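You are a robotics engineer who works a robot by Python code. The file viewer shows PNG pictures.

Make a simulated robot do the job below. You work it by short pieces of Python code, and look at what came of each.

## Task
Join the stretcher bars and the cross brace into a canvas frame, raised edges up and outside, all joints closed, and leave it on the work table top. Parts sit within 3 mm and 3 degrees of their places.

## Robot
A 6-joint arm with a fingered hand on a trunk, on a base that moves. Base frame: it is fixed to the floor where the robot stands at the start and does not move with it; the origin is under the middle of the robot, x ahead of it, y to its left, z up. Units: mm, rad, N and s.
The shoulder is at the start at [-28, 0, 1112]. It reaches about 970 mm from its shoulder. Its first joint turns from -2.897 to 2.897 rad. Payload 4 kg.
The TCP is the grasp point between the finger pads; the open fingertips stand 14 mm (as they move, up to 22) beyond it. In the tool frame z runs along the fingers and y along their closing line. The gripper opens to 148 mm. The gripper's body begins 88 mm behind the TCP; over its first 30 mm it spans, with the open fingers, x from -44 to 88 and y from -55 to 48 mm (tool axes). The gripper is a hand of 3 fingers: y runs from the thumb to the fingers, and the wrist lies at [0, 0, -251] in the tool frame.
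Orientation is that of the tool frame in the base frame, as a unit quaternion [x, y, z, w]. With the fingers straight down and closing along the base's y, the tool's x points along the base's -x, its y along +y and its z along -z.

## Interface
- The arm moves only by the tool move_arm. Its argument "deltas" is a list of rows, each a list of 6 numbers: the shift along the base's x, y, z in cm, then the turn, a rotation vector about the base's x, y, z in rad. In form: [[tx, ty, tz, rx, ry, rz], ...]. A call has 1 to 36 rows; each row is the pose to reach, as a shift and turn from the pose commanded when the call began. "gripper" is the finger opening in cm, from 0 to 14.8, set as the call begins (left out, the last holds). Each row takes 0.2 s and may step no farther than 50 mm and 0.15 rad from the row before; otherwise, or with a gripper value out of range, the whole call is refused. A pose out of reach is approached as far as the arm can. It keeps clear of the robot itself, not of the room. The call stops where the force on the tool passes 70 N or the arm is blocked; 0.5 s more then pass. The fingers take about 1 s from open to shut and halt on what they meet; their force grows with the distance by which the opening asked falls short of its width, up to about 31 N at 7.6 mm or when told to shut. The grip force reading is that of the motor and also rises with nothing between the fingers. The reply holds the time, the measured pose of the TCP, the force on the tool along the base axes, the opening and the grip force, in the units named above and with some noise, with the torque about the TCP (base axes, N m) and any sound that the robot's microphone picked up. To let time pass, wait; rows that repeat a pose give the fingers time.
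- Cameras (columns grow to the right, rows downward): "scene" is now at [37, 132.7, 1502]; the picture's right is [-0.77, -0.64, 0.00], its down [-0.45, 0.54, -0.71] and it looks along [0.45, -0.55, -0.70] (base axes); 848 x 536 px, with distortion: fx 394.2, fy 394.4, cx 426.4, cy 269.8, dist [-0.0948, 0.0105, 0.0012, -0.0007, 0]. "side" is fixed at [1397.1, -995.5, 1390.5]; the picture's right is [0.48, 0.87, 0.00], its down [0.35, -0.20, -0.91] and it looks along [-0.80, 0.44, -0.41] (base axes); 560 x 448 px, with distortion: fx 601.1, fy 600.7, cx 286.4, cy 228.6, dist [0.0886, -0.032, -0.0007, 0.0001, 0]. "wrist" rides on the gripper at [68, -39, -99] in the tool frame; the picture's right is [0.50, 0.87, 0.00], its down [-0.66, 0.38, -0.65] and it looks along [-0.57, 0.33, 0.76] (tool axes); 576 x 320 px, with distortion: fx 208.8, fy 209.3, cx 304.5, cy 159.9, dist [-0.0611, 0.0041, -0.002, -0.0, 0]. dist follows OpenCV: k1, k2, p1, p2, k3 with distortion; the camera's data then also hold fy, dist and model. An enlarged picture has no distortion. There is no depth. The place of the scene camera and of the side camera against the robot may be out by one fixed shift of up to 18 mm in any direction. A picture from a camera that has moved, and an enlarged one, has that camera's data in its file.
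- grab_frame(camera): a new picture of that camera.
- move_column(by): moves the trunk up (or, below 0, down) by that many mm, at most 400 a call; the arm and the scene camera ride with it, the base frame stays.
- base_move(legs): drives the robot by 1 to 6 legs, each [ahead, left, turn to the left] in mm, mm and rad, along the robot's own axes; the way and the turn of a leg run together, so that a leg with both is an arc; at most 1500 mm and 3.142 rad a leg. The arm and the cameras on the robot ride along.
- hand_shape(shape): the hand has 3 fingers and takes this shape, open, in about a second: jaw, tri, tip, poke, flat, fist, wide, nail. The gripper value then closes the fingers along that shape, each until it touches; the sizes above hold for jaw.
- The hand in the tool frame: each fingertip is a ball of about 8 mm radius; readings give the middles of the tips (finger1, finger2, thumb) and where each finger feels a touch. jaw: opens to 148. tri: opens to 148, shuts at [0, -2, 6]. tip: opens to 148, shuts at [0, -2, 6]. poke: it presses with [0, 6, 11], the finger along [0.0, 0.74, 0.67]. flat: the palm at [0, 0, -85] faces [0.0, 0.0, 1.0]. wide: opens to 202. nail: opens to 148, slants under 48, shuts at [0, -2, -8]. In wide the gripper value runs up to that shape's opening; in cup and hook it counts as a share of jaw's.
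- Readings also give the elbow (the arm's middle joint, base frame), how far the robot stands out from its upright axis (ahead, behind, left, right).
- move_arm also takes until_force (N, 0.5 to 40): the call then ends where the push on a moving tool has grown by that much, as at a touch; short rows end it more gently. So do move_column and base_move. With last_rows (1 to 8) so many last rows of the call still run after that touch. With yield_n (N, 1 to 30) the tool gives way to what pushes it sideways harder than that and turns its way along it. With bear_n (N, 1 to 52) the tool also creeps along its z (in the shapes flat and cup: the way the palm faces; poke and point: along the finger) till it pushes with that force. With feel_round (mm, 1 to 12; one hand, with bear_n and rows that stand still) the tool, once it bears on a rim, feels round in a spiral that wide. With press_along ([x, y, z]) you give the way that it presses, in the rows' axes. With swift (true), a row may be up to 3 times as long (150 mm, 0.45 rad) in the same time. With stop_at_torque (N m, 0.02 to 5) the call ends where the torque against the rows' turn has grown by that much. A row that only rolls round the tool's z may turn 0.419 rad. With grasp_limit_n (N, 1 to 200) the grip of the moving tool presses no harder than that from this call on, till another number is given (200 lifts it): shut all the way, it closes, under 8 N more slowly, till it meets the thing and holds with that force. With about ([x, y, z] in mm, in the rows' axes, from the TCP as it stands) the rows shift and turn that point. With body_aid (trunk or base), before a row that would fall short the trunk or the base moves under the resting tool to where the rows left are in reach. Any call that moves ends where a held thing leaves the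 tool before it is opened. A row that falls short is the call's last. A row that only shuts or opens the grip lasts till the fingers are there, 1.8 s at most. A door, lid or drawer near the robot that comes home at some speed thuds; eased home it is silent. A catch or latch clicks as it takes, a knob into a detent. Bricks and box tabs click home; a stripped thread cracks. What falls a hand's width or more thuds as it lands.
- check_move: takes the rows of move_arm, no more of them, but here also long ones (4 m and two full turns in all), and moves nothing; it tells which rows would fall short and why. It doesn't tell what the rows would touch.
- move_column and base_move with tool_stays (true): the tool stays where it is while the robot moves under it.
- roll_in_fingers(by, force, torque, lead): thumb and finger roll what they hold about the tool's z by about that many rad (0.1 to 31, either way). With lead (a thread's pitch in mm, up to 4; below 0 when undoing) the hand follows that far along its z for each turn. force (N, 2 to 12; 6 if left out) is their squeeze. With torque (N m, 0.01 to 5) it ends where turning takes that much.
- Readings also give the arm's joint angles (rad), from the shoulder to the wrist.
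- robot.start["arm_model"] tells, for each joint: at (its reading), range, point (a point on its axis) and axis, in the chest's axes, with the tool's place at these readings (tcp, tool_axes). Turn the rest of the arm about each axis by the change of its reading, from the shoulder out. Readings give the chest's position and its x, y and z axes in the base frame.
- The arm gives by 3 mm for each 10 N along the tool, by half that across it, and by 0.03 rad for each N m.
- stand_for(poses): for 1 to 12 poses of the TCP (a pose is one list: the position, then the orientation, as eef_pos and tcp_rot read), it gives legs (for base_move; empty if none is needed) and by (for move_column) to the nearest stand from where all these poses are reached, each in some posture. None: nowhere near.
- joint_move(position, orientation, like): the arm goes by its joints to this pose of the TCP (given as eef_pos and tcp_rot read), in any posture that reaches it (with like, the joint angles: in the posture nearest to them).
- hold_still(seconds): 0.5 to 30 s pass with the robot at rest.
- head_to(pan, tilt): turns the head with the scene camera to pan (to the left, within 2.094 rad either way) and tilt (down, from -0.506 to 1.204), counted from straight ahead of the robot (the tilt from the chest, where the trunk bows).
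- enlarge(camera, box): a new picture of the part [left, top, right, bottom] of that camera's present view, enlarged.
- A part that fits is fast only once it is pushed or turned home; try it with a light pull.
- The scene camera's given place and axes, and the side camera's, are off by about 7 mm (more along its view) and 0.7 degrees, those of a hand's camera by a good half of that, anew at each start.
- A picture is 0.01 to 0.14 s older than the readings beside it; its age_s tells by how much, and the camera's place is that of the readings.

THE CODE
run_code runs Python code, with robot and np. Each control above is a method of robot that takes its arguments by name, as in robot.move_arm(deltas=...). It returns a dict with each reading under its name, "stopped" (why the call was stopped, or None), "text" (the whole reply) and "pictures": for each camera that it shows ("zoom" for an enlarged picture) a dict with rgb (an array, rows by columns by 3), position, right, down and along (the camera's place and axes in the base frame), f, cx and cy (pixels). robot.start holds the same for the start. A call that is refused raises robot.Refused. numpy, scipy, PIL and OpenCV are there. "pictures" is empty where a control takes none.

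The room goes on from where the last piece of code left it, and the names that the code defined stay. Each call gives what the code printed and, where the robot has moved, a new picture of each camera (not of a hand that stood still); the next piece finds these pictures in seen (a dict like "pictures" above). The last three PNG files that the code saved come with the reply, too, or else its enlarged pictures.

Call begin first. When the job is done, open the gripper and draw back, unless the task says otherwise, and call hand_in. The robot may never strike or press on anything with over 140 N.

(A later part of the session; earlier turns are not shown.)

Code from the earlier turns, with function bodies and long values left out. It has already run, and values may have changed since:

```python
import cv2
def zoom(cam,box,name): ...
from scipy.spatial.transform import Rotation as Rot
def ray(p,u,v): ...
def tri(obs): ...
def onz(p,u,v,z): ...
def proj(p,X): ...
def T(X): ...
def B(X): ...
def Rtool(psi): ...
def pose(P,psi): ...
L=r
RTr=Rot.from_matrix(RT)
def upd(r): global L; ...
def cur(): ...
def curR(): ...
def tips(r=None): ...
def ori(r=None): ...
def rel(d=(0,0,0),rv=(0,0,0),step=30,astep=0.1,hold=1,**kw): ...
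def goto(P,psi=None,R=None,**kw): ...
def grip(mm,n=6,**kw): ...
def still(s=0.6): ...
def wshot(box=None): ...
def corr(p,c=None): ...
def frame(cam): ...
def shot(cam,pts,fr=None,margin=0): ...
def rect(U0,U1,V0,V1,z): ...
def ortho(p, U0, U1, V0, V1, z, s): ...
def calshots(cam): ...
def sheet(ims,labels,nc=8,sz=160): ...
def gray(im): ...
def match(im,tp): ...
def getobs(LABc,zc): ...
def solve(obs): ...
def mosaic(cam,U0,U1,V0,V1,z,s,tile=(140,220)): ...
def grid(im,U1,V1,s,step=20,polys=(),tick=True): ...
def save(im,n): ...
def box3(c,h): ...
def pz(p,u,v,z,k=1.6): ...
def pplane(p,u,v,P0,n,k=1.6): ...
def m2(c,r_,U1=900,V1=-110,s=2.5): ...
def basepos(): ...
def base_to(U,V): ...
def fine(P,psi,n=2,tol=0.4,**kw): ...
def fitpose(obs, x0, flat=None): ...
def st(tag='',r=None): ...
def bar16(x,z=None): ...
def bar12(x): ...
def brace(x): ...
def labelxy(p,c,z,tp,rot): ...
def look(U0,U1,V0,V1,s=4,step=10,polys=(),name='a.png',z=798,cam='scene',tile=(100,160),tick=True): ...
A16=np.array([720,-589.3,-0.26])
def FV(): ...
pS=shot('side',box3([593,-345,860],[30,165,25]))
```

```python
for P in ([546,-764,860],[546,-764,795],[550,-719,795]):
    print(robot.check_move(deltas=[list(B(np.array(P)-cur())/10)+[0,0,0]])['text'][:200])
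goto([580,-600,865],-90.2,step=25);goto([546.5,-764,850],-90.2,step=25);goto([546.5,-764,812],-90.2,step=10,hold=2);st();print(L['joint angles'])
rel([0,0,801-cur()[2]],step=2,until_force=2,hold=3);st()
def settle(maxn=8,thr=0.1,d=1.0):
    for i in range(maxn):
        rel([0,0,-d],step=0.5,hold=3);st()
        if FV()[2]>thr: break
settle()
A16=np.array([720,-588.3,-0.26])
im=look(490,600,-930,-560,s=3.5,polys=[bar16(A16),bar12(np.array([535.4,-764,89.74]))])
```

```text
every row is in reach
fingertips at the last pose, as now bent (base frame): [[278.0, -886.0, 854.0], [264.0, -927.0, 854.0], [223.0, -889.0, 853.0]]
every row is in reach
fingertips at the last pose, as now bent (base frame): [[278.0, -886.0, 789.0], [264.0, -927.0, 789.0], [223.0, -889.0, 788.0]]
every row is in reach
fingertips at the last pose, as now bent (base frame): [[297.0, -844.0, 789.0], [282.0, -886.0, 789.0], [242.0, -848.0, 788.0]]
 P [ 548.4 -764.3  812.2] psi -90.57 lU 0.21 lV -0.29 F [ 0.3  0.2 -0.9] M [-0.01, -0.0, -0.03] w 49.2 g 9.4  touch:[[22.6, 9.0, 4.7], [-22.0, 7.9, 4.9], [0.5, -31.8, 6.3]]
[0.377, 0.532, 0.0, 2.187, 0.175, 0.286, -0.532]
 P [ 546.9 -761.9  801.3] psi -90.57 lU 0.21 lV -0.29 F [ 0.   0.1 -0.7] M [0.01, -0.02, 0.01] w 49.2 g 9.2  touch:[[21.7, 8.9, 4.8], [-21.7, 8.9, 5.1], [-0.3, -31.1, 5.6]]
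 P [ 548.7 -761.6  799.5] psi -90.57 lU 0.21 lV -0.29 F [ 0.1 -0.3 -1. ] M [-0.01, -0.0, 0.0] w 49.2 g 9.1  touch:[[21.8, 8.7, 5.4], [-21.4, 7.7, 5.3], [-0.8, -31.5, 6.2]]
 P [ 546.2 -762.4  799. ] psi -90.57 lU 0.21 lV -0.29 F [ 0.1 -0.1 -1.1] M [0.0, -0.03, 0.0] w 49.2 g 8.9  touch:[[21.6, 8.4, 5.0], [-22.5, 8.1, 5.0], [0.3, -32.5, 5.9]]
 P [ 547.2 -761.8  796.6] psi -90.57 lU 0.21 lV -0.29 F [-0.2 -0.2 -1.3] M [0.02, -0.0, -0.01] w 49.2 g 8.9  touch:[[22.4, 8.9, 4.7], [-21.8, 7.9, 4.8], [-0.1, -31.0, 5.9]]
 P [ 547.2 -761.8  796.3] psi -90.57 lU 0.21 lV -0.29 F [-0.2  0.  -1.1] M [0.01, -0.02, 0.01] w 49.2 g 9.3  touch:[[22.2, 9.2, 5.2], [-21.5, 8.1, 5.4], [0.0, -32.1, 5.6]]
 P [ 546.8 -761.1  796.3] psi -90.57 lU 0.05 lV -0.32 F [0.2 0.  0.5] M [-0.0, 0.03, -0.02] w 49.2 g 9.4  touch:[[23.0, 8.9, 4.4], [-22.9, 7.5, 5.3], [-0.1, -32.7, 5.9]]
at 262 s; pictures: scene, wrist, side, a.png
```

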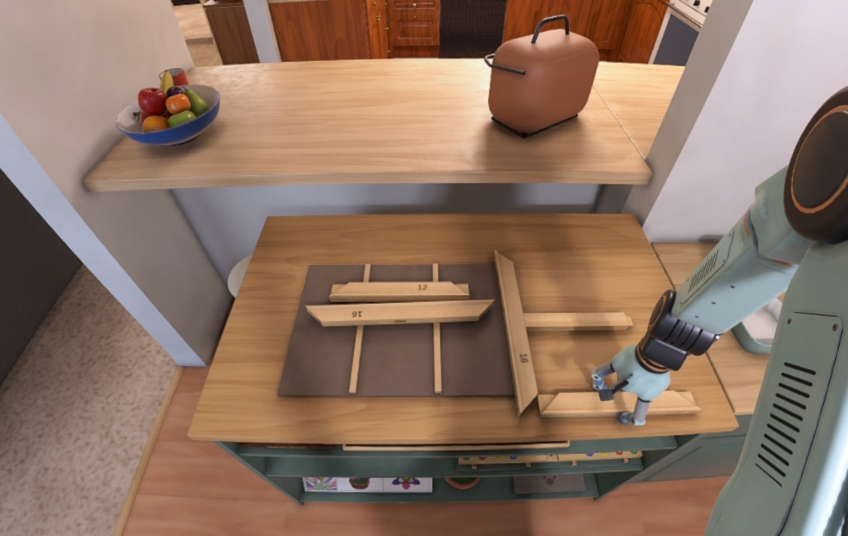

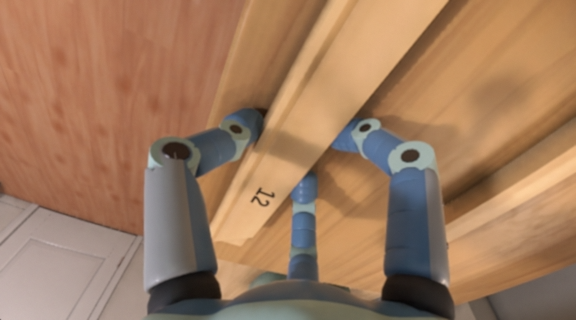

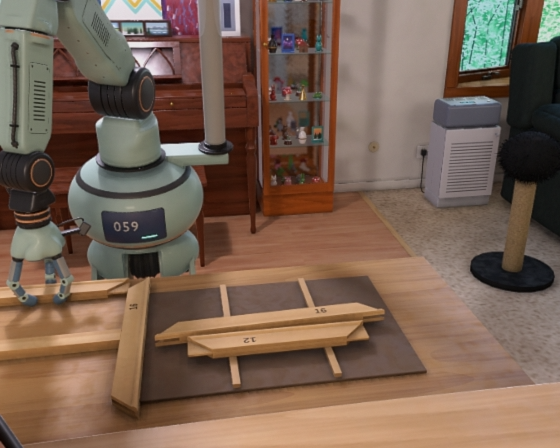

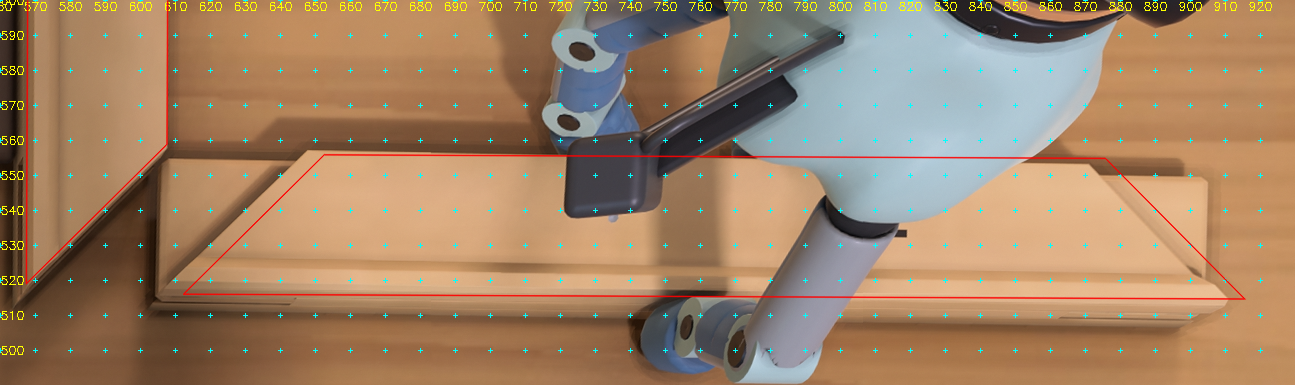

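```python
rel([0,0,0.2],rv=[0,0,np.radians(0.8)],hold=2);st()
for i in range(7):
    rel([0.02,5,0],step=1.7,until_force=2.5,hold=3);st()
    if L['stopped'] or FV()[1]<-2: break
im=look(490,600,-930,-560,s=3.5,polys=[bar16(A16)])
save(shot('side',box3([545,-600,790],[40,60,15]))['rgb'],'b.png')
```

```text
P [ 547.  -761.1  796.3] psi -89.84 lU -0.04 lV -0.25 F [0.3 0.  0.6] M [-0.0, 0.03, -0.04] w 49.2 g 8.6  touch:[[22.4, 9.3, 6.0], [-21.9, 8.0, 4.5], [-0.6, -31.8, 6.6]]
 P [ 546.5 -757.5  795.4] psi -89.75 lU -0.04 lV -0.25 F [ 0.  -0.4  0.2] M [-0.03, 0.02, -0.03] w 49.2 g 9.3  touch:[[21.9, 7.9, 4.9], [-22.0, 8.3, 5.3], [-0.1, -32.1, 5.9]]
 P [ 545.6 -753.6  796. ] psi -89.75 lU -0.04 lV -0.25 F [-0.1 -0.7  0.1] M [0.03, 0.05, 0.05] w 49.3 g 8.5  touch:[[22.0, 7.9, 4.6], [-22.2, 8.0, 5.4], [-0.3, -32.1, 6.3]]
 P [ 547.2 -748.   794.5] psi -89.68 lU -0.04 lV -0.25 F [-0.5 -0.4 -0.1] M [0.02, 0.02, 0.02] w 49.3 g 8.9  touch:[[21.7, 8.4, 4.7], [-21.7, 8.2, 5.3], [0.5, -32.3, 6.2]]
 P [ 546.6 -743.2  795.6] psi -89.75 lU -0.04 lV -0.25 F [ 0.1 -1.   0. ] M [-0.02, 0.03, 0.03] w 49.3 g 9.6  touch:[[21.8, 8.2, 5.4], [-22.4, 8.0, 5.1], [-0.8, -32.3, 6.4]]
 P [ 546.  -740.4  796. ] psi -89.75 lU -0.04 lV -0.25 F [0.2 1.2 0.8] M [-0.02, 0.07, 0.03] w 49.5 g 8.9 STOP stopped in row 4: the force on the tool changed by as much a touch:[[21.4, 7.6, 5.6], [-21.1, 7.9, 5.2], [-0.2, -32.3, 6.5]]
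at 269 s; pictures: scene, wrist, side, a.png, b.png
```

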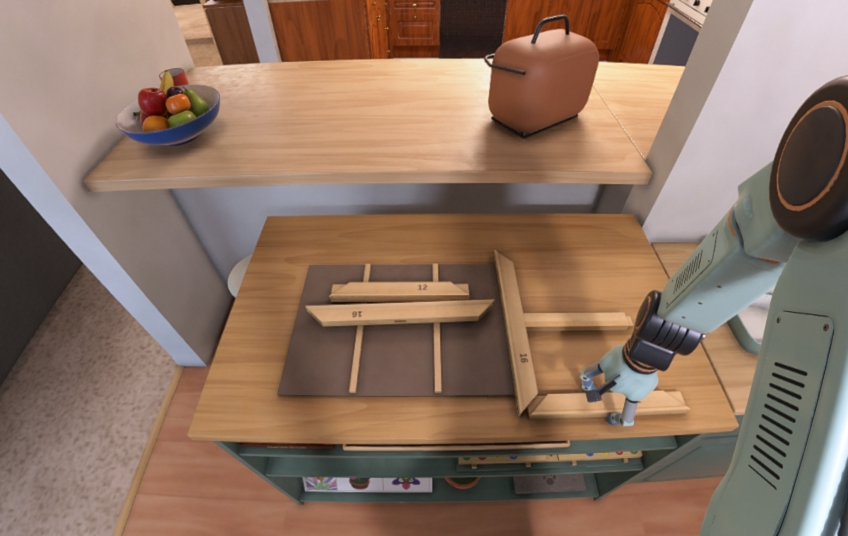

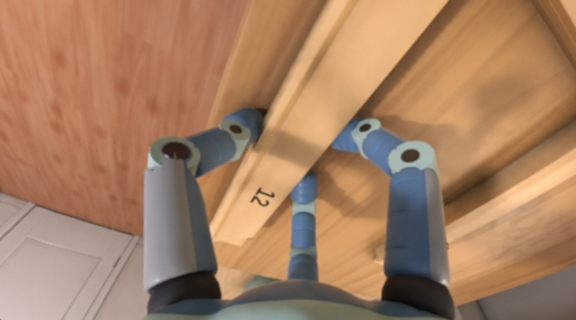

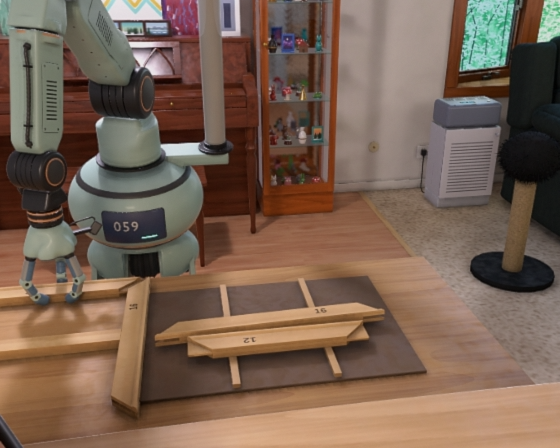

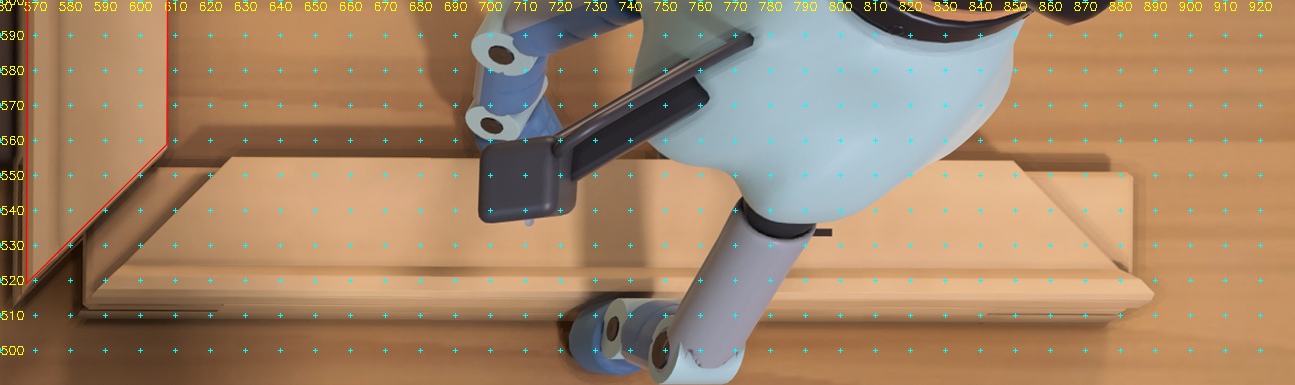

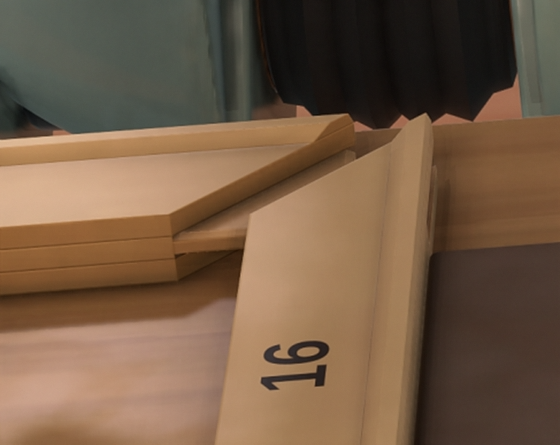

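```python
for d in [(0,4,0),(0.3,4,0),(0.5,4,0),(0.8,3,0),(0.9,2,0)]:
    rel(d,step=1.4,hold=3);st()
    if L['stopped'] or FV()[1]<-2.5: break
im=look(490,600,-930,-560,s=3.5,polys=[bar16(A16)])
save(shot('side',box3([545,-600,790],[40,60,15]))['rgb'],'b.png')
```

```text
P [ 546.6 -737.1  795.2] psi -89.75 lU -0.04 lV -0.25 F [ 0.  -1.2 -0. ] M [0.03, 0.04, -0.01] w 49.5 g 9.2  touch:[[21.5, 8.1, 5.3], [-21.5, 8.0, 4.6], [-0.5, -31.2, 5.3]]
 P [ 546.1 -731.8  795.1] psi -89.75 lU -0.04 lV -0.25 F [ 0.2 -0.6 -0. ] M [0.03, 0.06, 0.01] w 49.5 g 9.1  touch:[[22.5, 8.2, 5.1], [-22.0, 8.8, 5.6], [-0.4, -31.7, 5.6]]
 P [ 547.6 -728.4  796.1] psi -89.75 lU -0.04 lV -0.25 F [-0.1 -0.7  0.1] M [-0.04, 0.07, 0.0] w 49.5 g 8.5  touch:[[21.4, 8.4, 5.0], [-22.0, 8.3, 4.4], [-0.6, -31.7, 5.5]]
 P [ 548.9 -725.9  795.2] psi -89.75 lU -0.04 lV -0.25 F [-0.5 -0.7 -0.1] M [-0.02, 0.05, 0.01] w 49.5 g 8.9  touch:[[22.5, 7.8, 5.0], [-22.8, 8.3, 4.6], [0.6, -31.6, 5.7]]
 P [ 550.3 -723.4  795. ] psi -89.68 lU -0.04 lV -0.25 F [-0.6 -0.7 -0.1] M [-0.02, 0.06, 0.05] w 49.2 g 9.6  touch:[[22.4, 7.8, 5.6], [-21.9, 8.5, 4.9], [0.1, -31.9, 6.3]]
at 275 s; pictures: scene, wrist, side, a.png, b.png
```

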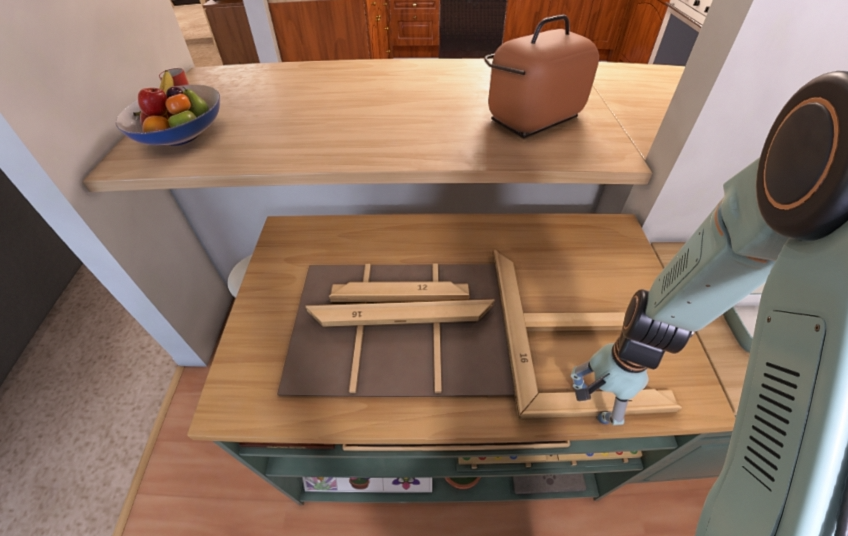

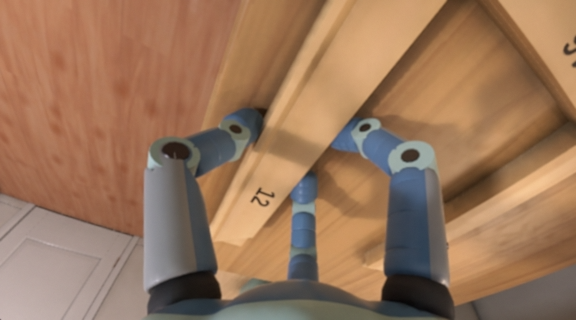

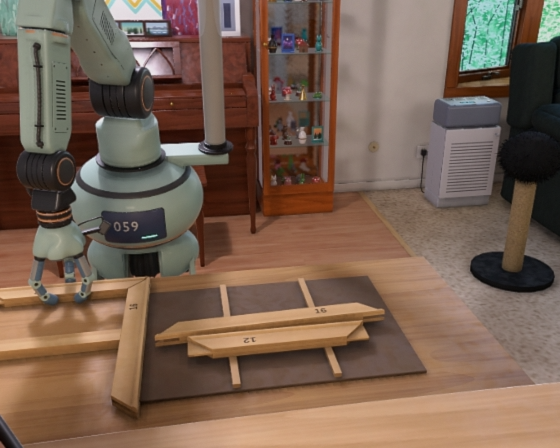

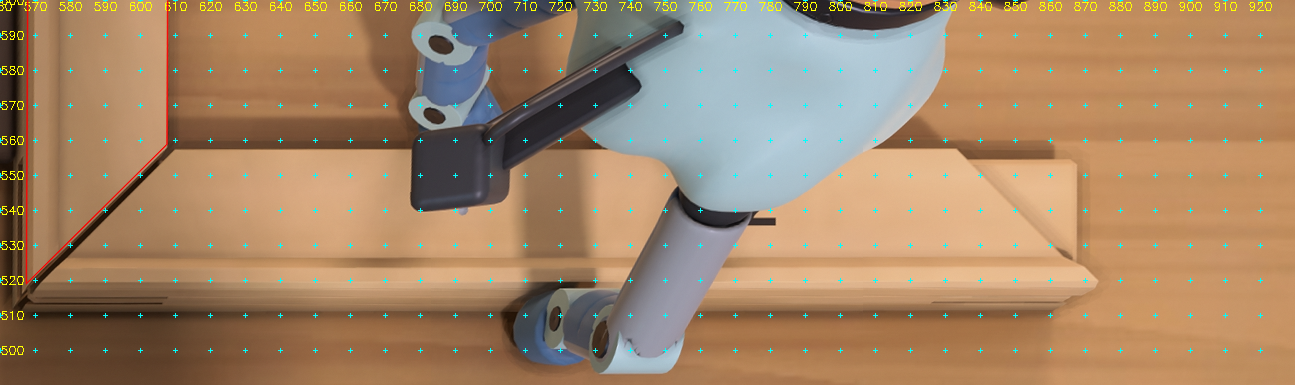

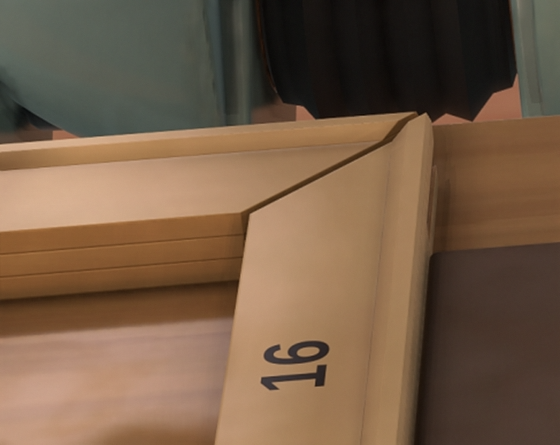

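```python
rel([0.5,1.5,0],rv=[0,0,np.radians(-0.2)],step=0.8,hold=3);st()
for i in range(5):
    rel([0.15,0.7,0],step=0.8,hold=3);st()
    if FV()[1]<-2.2: break
im=look(490,600,-930,-560,s=3.5,polys=[])
save(shot('side',box3([545,-600,790],[40,60,15]))['rgb'],'b.png')
```

```text
P [ 548.9 -722.4  794.5] psi -89.68 lU -0.04 lV -0.25 F [ 0.  -1.1  0.1] M [-0.01, 0.03, 0.08] w 49.2 g 8.8  touch:[[21.1, 7.4, 4.7], [-21.7, 7.7, 4.8], [-0.1, -32.2, 5.7]]
 P [ 548.7 -721.2  796.4] psi -89.75 lU -0.04 lV -0.25 F [-0.1 -0.8 -0.1] M [0.01, 0.03, 0.01] w 49.2 g 8.7  touch:[[21.7, 7.8, 5.2], [-21.9, 7.5, 5.2], [-0.5, -32.3, 6.4]]
 P [ 549.4 -721.1  794.8] psi -89.68 lU -0.20 lV -0.28 F [-1.4 -2.3  2. ] M [-0.03, 0.08, 0.05] w 49.7 g 8.9  touch:[[22.4, 7.2, 3.5], [-23.0, 8.3, 4.0], [-0.5, -31.4, 5.5]]
at 278 s; pictures: scene, wrist, side, a.png, b.png
```

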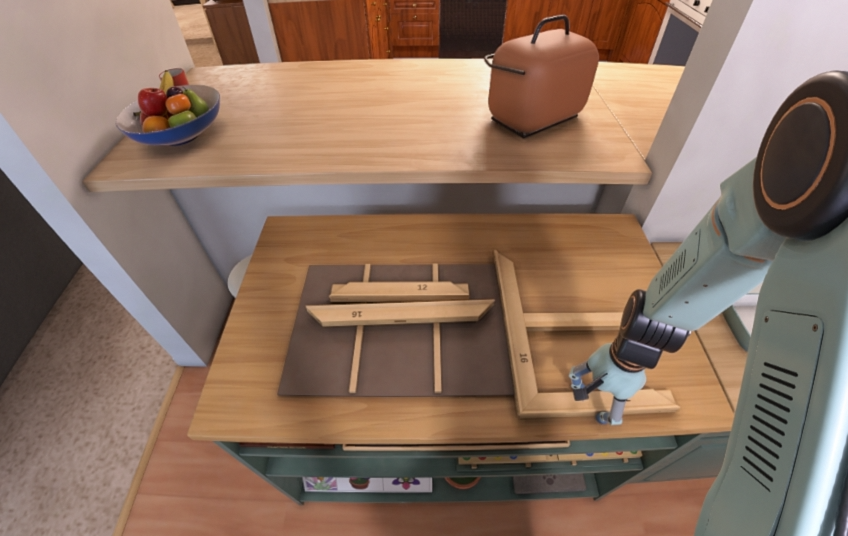

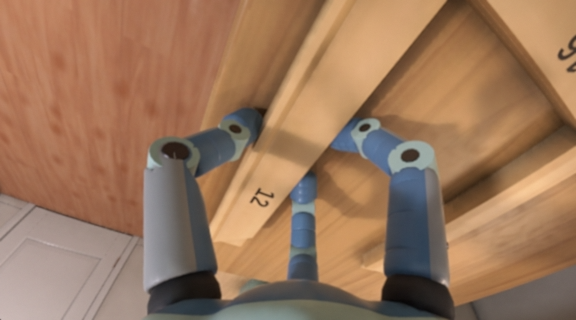

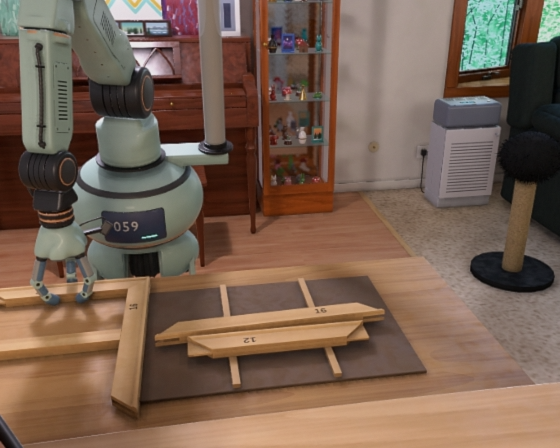

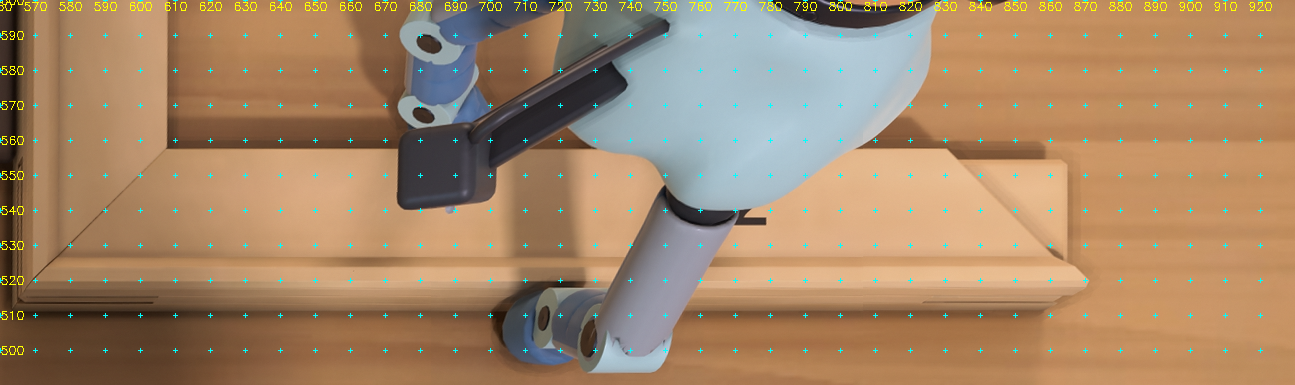

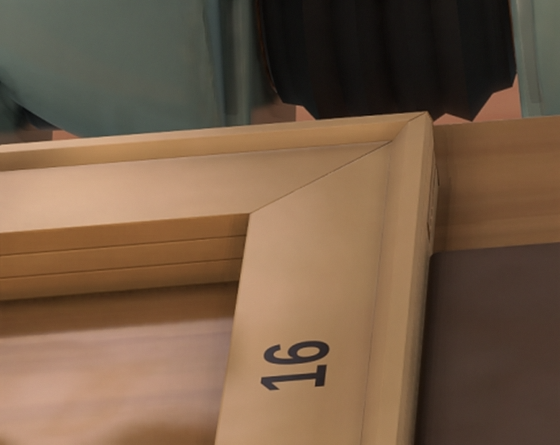

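```python
rel([-0.3,-0.4,0.6],hold=2);st()
grip(57,n=3);grip(67,n=4);st();rel([0,0,50],step=12);goto([600,-850,900],-90);still()
im=look(490,950,-900,-540,s=2.2,step=20,tile=(150,200),polys=[])
def Rl(psi,lean): return RTr*Rot.from_euler('y',-lean,degrees=True)*RTr.inv()*Rtool(psi)
def chk(way):
    rows=[];tot=np.zeros(3)
    for P,R_ in way:
        rows.append(list(B(np.array(P)-cur())/10)+list((R_*curR().inv()).as_rotvec()))
    print(robot.check_move(deltas=rows)['text'][:330])
for lean in (0,5):
    chk([([750,-740,850],Rl(-180,0)),([850,-760,850],Rl(-260,lean)),([893,-762,796],Rl(-270,lean)),([890,-720,796],Rl(-270,lean))])
```

```text
P [ 549.2 -721.2  795. ] psi -89.68 lU -0.04 lV -0.25 F [-0.7 -1.4  0.8] M [-0.02, 0.08, 0.07] w 49.7 g 9.1  touch:[[21.3, 8.9, 4.0], [-22.8, 7.8, 4.7], [0.3, -31.5, 6.3]]
 P [ 549.5 -721.4  794.6] psi -89.75 lU 0.06 lV -0.32 F [-0.3 -0.1  0.2] M [-0.0, 0.01, 0.04] w 67.5 g 0.2 
would fall short: row 3 (row 3: the arm is stretched; short by 11.0 mm and 0.017 rad; another posture of the arm reaches the last pose; with body_aid the robot looks for a place from which the rows are in reach)
fingertips at the last pose, as now bent (base frame): [[567.0, -1003.0, 790.0], [591.0, -935.0, 790.0], [638.0, -990.
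every row is in reach
fingertips at the last pose, as now bent (base frame): [[567.0, -1003.0, 788.0], [591.0, -936.0, 788.0], [639.0, -990.0, 794.0]]
at 285 s; pictures: scene, wrist, side, a.png
```

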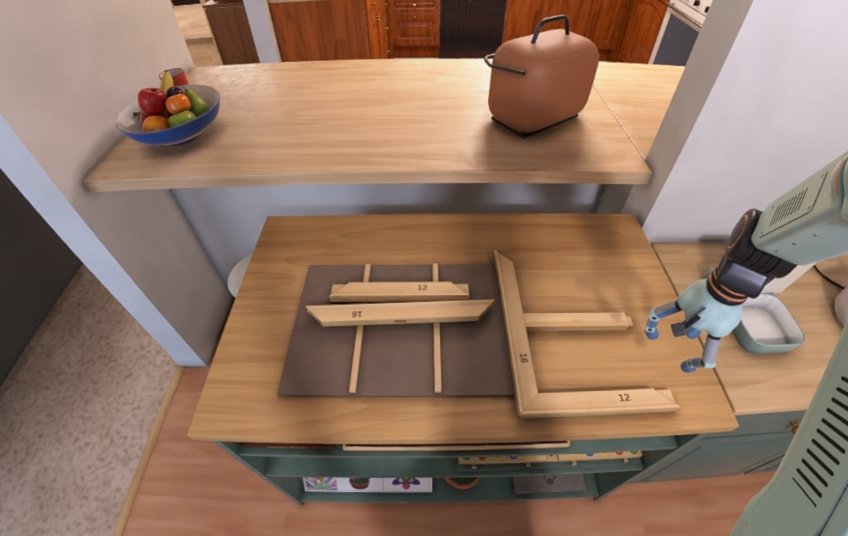

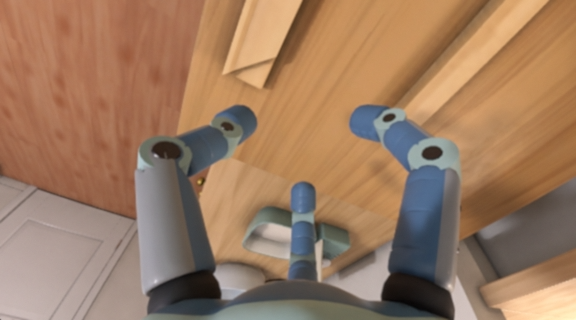

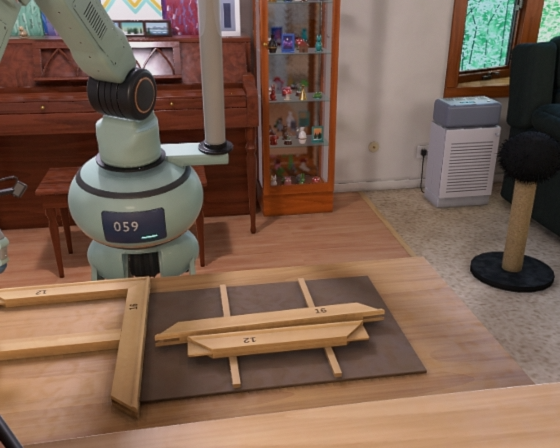

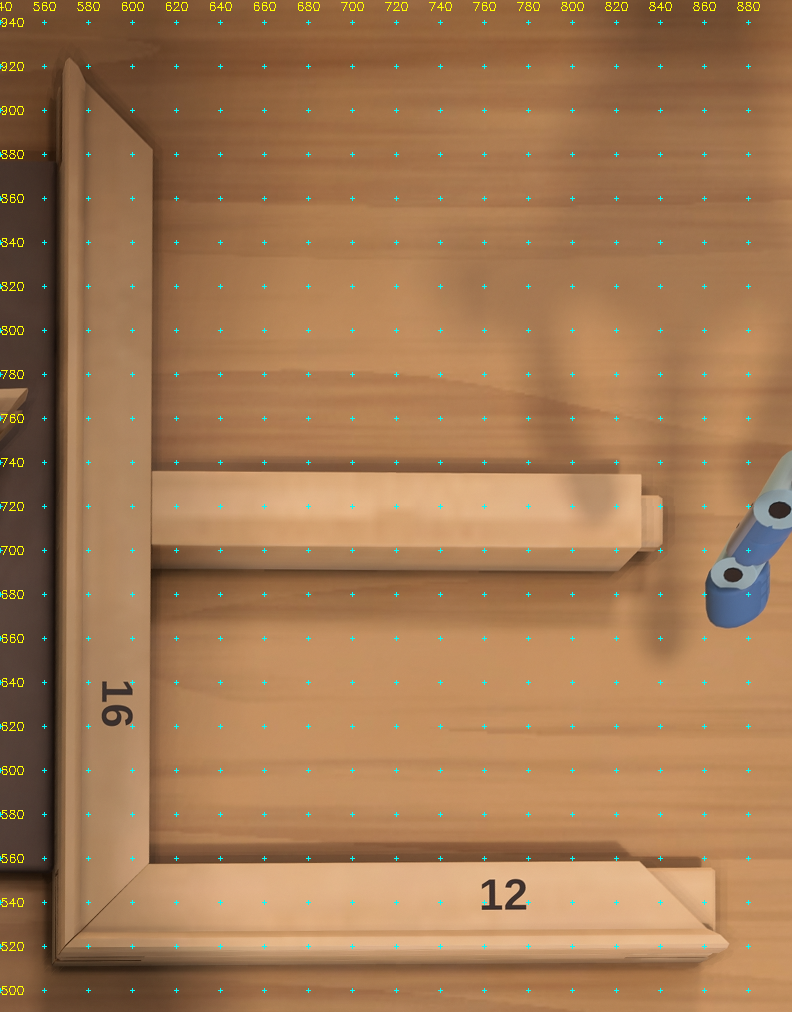

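```python
base_to(207,-500)
im2=look(700,840,-560,-140,s=3,z=811.3,name='b.png',tile=(140,210))
R12=Rl(-90.26,-5)
goto([760,-450,880],R=R12,gripper=7.2);goto([808.6,-344.5,845],R=R12,hold=2);st();print(tips(),L['joint angles'])
```

```text
base [204.986, -504.389, -0.002] None
 P [ 808.5 -344.1  846.8] psi -89.85 lU -5.14 lV 0.26 F [ 0.4 -0.1 -0.3] M [0.01, -0.04, 0.01] w 72.1 g 0.0 
[[ 829.3 -305.7  839.2]
 [ 830.4 -382.   839.5]
 [ 764.9 -344.3  844.1]] [-0.236, 0.979, 0.0, 0.99, -0.01, 1.119, 0.237]
at 291 s; pictures: scene, wrist, side, b.png
```

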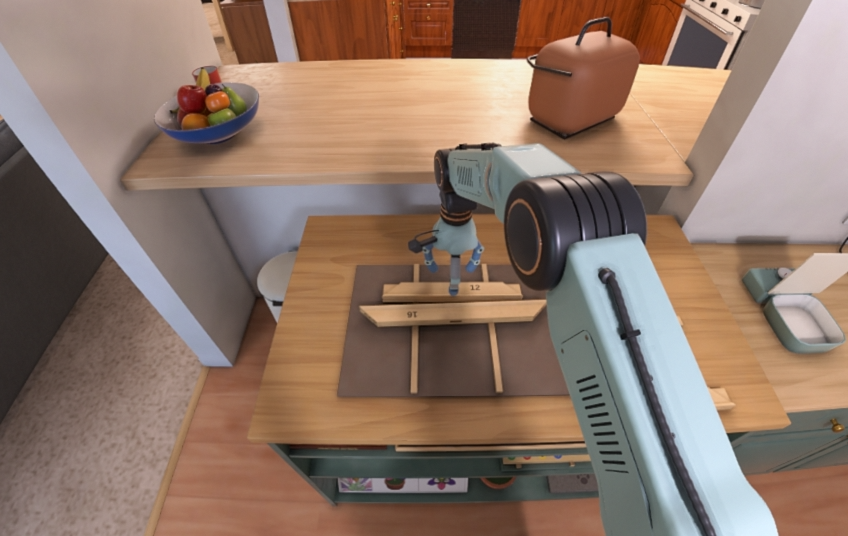

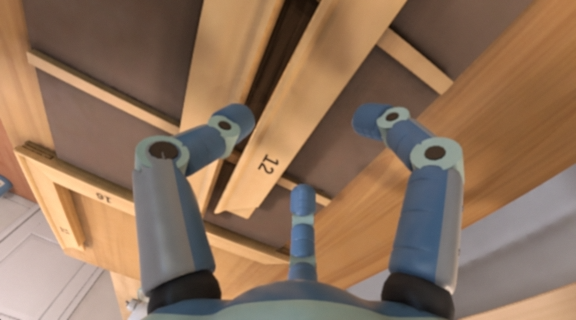

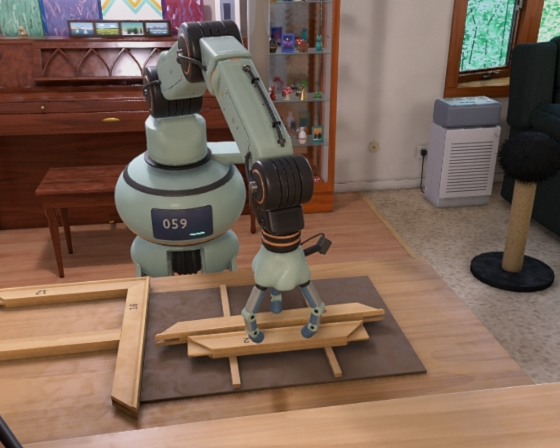

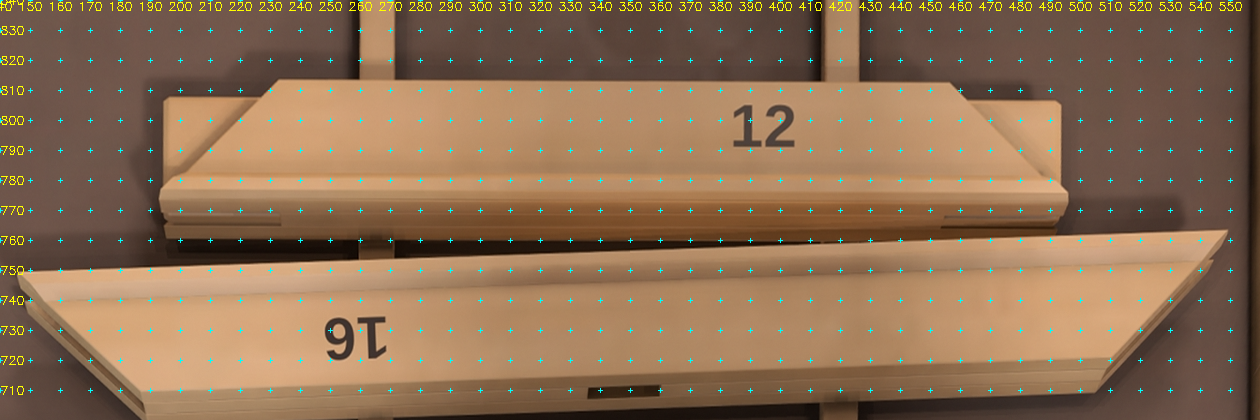

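```python
rel([-0.4,-0.4,-24],step=4,until_force=3);st();print(tips())
rel([0.3,0,-6],step=1.5,until_force=3,hold=3);st();print(tips())
if not L['stopped']:
    rel([4,0,809.8-cur()[2]],step=1.2,until_force=3.5,hold=3);st();print(tips())
save(wshot([130,40,480,260])['rgb'],'a.png')
```

```text
P [ 808.2 -344.3  823.9] psi -89.85 lU -5.07 lV 0.35 F [-1.  -0.4 -0.1] M [0.01, -0.01, 0.0] w 72.1 g 0.0 
[[ 829.  -306.   816.4]
 [ 830.  -382.3  816.6]
 [ 764.6 -344.5  821.2]]
 P [ 808.2 -344.1  817.4] psi -89.85 lU -5.07 lV 0.35 F [-0.   0.2  0. ] M [-0.02, 0.06, 0.02] w 72.1 g 0.0 
[[ 829.  -305.7  809.9]
 [ 830.1 -382.   810.1]
 [ 764.6 -344.3  814.7]]
 P [ 813.3 -345.1  808.6] psi -89.85 lU -5.07 lV 0.35 F [-0.3 -0.2  0.4] M [0.02, 0.02, 0.01] w 72.2 g 0.0  touch:[None, None, [-0.4, -36.3, 4.3]]
[[ 834.1 -306.7  801.1]
 [ 835.2 -383.   801.3]
 [ 769.2 -345.3  806.3]]
at 298 s; pictures: scene, wrist, side, a.png
```

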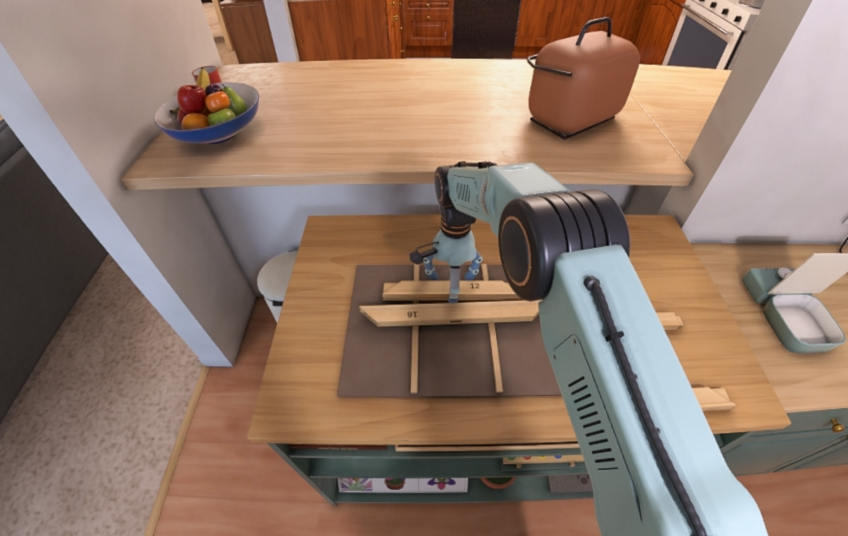

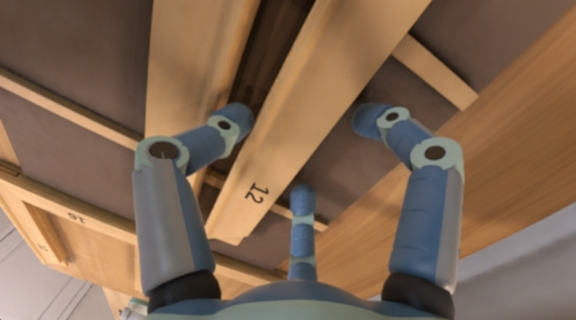

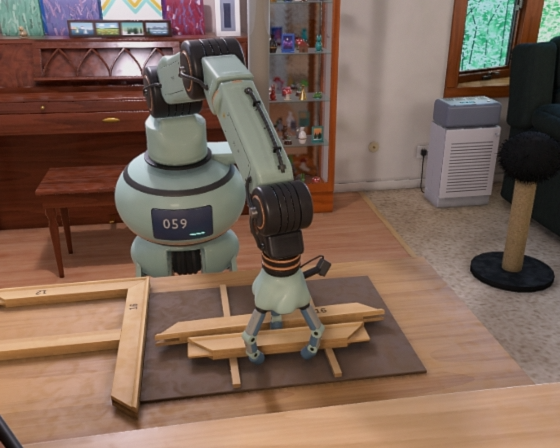

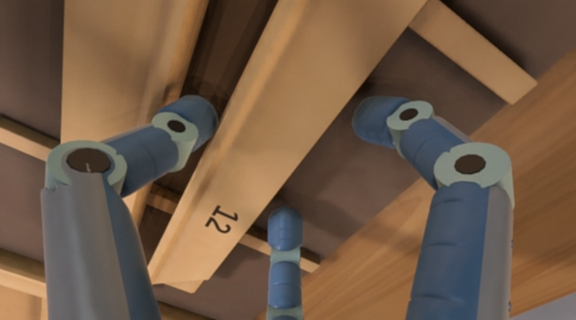

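```python
rel([0,0,0.8],hold=2)
grip(45,n=7,grasp_limit_n=9);st('grip');print(L['fingertips'],tips())
rel([0,0,10],step=3);still();st()
rel([-15,0,45],step=10);still();st();print(L['fingertips'])
pS=shot('side',box3([790,-345,860],[30,165,25]));save(cv2.resize(pS['rgb'],None,fx=2,fy=2,interpolation=cv2.INTER_CUBIC),'a.png')
pC=shot('scene',box3([790,-345,860],[30,165,25]));save(pC['rgb'],'b.png')
```

```text
grip P [ 813.8 -345.4  811.6] psi -89.85 lU -5.14 lV 0.26 F [0.2 0.  0.2] M [-0.01, -0.03, 0.03] w 51.6 g 8.9  touch:[[23.2, 10.0, 4.7], [-23.6, 9.7, 4.5], [0.0, -30.0, 4.8]]
[[22.7, 15.5, 4.0], [-24.6, 15.6, 3.9], [-0.5, -34.9, 5.3]] [[ 828.8 -322.7  806.3]
 [ 829.  -370.   806.2]
 [ 778.5 -346.   809.4]]
 P [ 812.4 -345.5  821.1] psi -89.85 lU -5.07 lV 0.35 F [ 0.3  0.3 -1. ] M [-0.02, -0.02, -0.01] w 51.4 g 8.9  touch:[[22.5, 10.6, 4.0], [-23.5, 11.4, 5.8], [0.4, -29.3, 4.9]]
 P [ 796.6 -344.8  865.6] psi -89.85 lU -5.07 lV 0.35 F [ 0.4 -0.3 -1.1] M [0.02, -0.0, 0.03] w 51.2 g 8.5  touch:[[22.1, 10.2, 4.5], [-21.7, 10.2, 5.2], [-0.5, -30.1, 4.6]]
[[22.4, 15.8, 4.2], [-21.9, 16.0, 4.1], [0.0, -35.7, 6.5]]
at 304 s; pictures: scene, wrist, side, a.png, b.png
```

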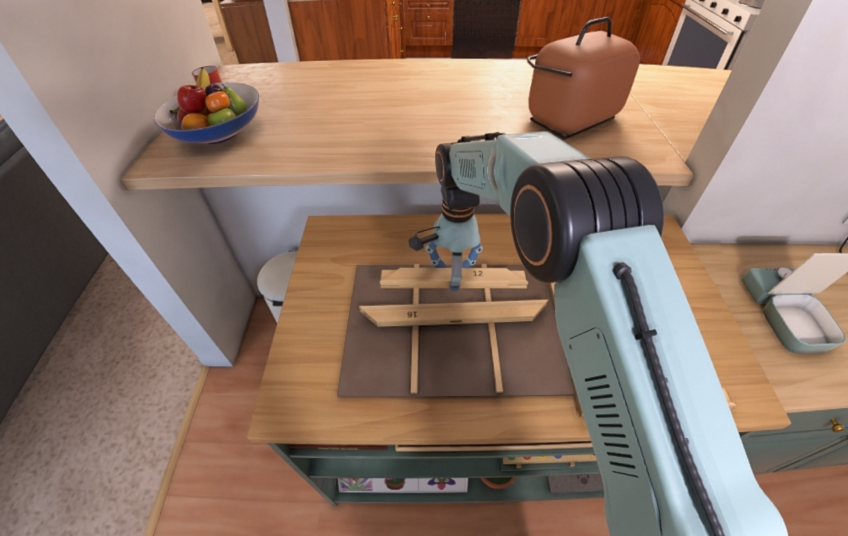

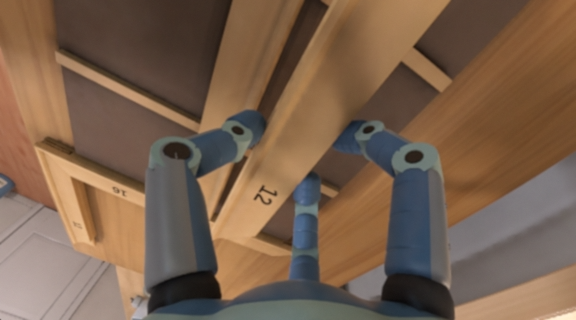

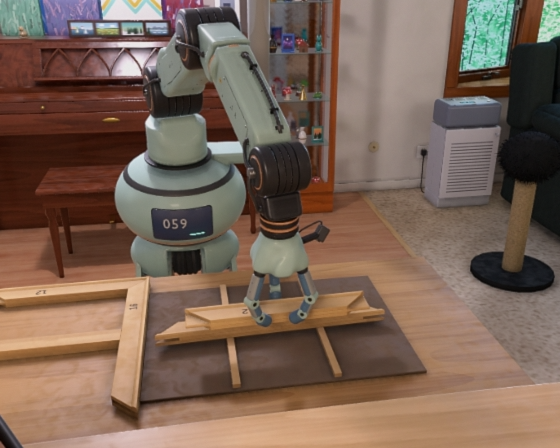

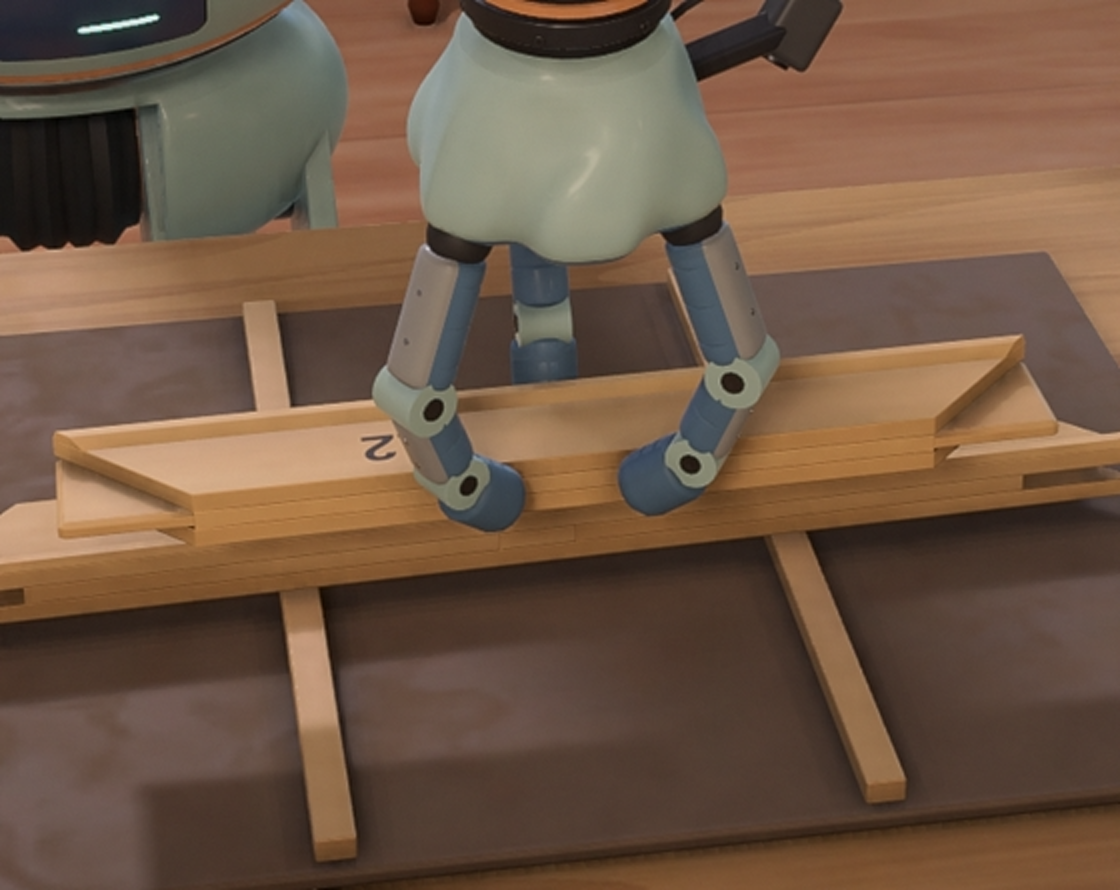

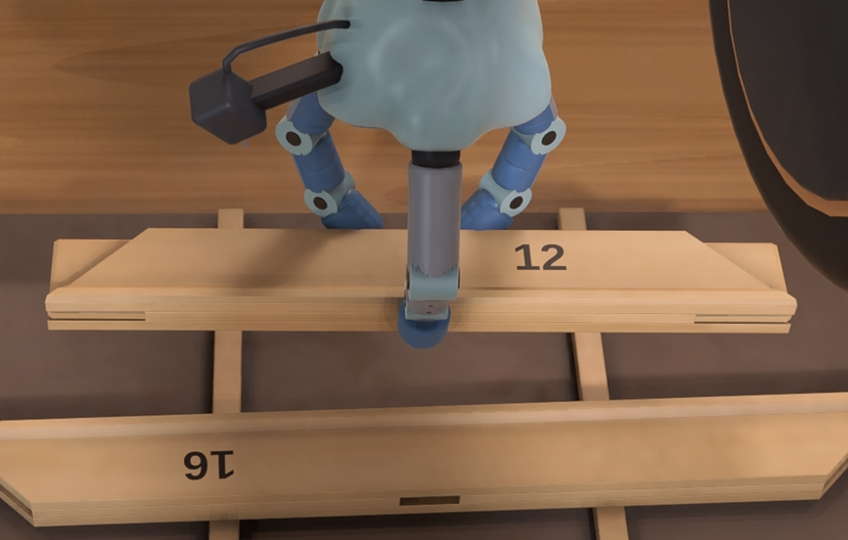

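```python
xp=fitpose([(pS,2,(191,495),(-111.6,-20,18)),(pS,2,(936,419),(111.6,-20,18)),(pS,2,(193,544),(-111.6,-20,0)),(pS,2,(933,468),(111.6,-20,0)),(pS,2,(55,441),(-151.6,20,18)),(pS,2,(1026,346),(151.6,20,18)),
 (pC,1,(149,228),(111.6,-20,18)),(pC,1,(686,231),(-111.6,-20,18)),(pC,1,(48,330),(151.6,20,0)),(pC,1,(790,333),(-151.6,20,0))],[790,-345,850,90,0,0])
goto([740,-500,885],R=R12,step=25);st()
base_to(209,-595);st()
rel([0,-40,0],rv=[0,0,-np.pi/2],astep=0.08);st()
chk([([760,-740,880],Rl(-225,3)),([800,-765,870],Rl(-270,5)),([894,-765,830],Rl(-270,5)),([894,-765,796],Rl(-270,5)),([890,-718,796],Rl(-270.5,5))])
```

```text
fit [788.92, -345.27, 846.22, 89.75, -0.71, -1.78] res [0.8 0.8 1.3 0.8 0.6 0.7 0.3 0.3 0.5 0.9]
 P [ 740.9 -500.9  883.9] psi -90.35 lU -4.76 lV 0.02 F [ 0.5 -0.3 -0.6] M [-0.01, -0.03, -0.02] w 51.2 g 9.0  touch:[[21.7, 9.6, 3.7], [-21.8, 10.5, 4.2], [0.0, -29.7, 5.5]]
base [211.855, -586.839, 0.009] None
 P [ 744.6 -585.5  883.9] psi -90.19 lU -4.83 lV -0.08 F [-0.3 -0.4 -0.8] M [-0.0, 0.03, -0.01] w 51.2 g 8.4  touch:[[22.2, 9.9, 4.2], [-22.5, 11.0, 4.4], [-0.1, -30.0, 5.4]]
 P [ 743.4 -626.   883.5] psi 179.69 lU -0.37 lV 4.93 F [ 0.  -0.3 -0.8] M [-0.02, 0.02, -0.01] w 50.8 g 8.8  touch:[[20.9, 9.9, 3.8], [-22.1, 11.0, 4.1], [0.7, -29.2, 5.0]]
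every row is in reach
fingertips at the last pose, as now bent (base frame): [[578.0, -990.0, 792.0], [593.0, -949.0, 792.0], [633.0, -987.0, 794.0]]
at 312 s; pictures: scene, wrist, side
```

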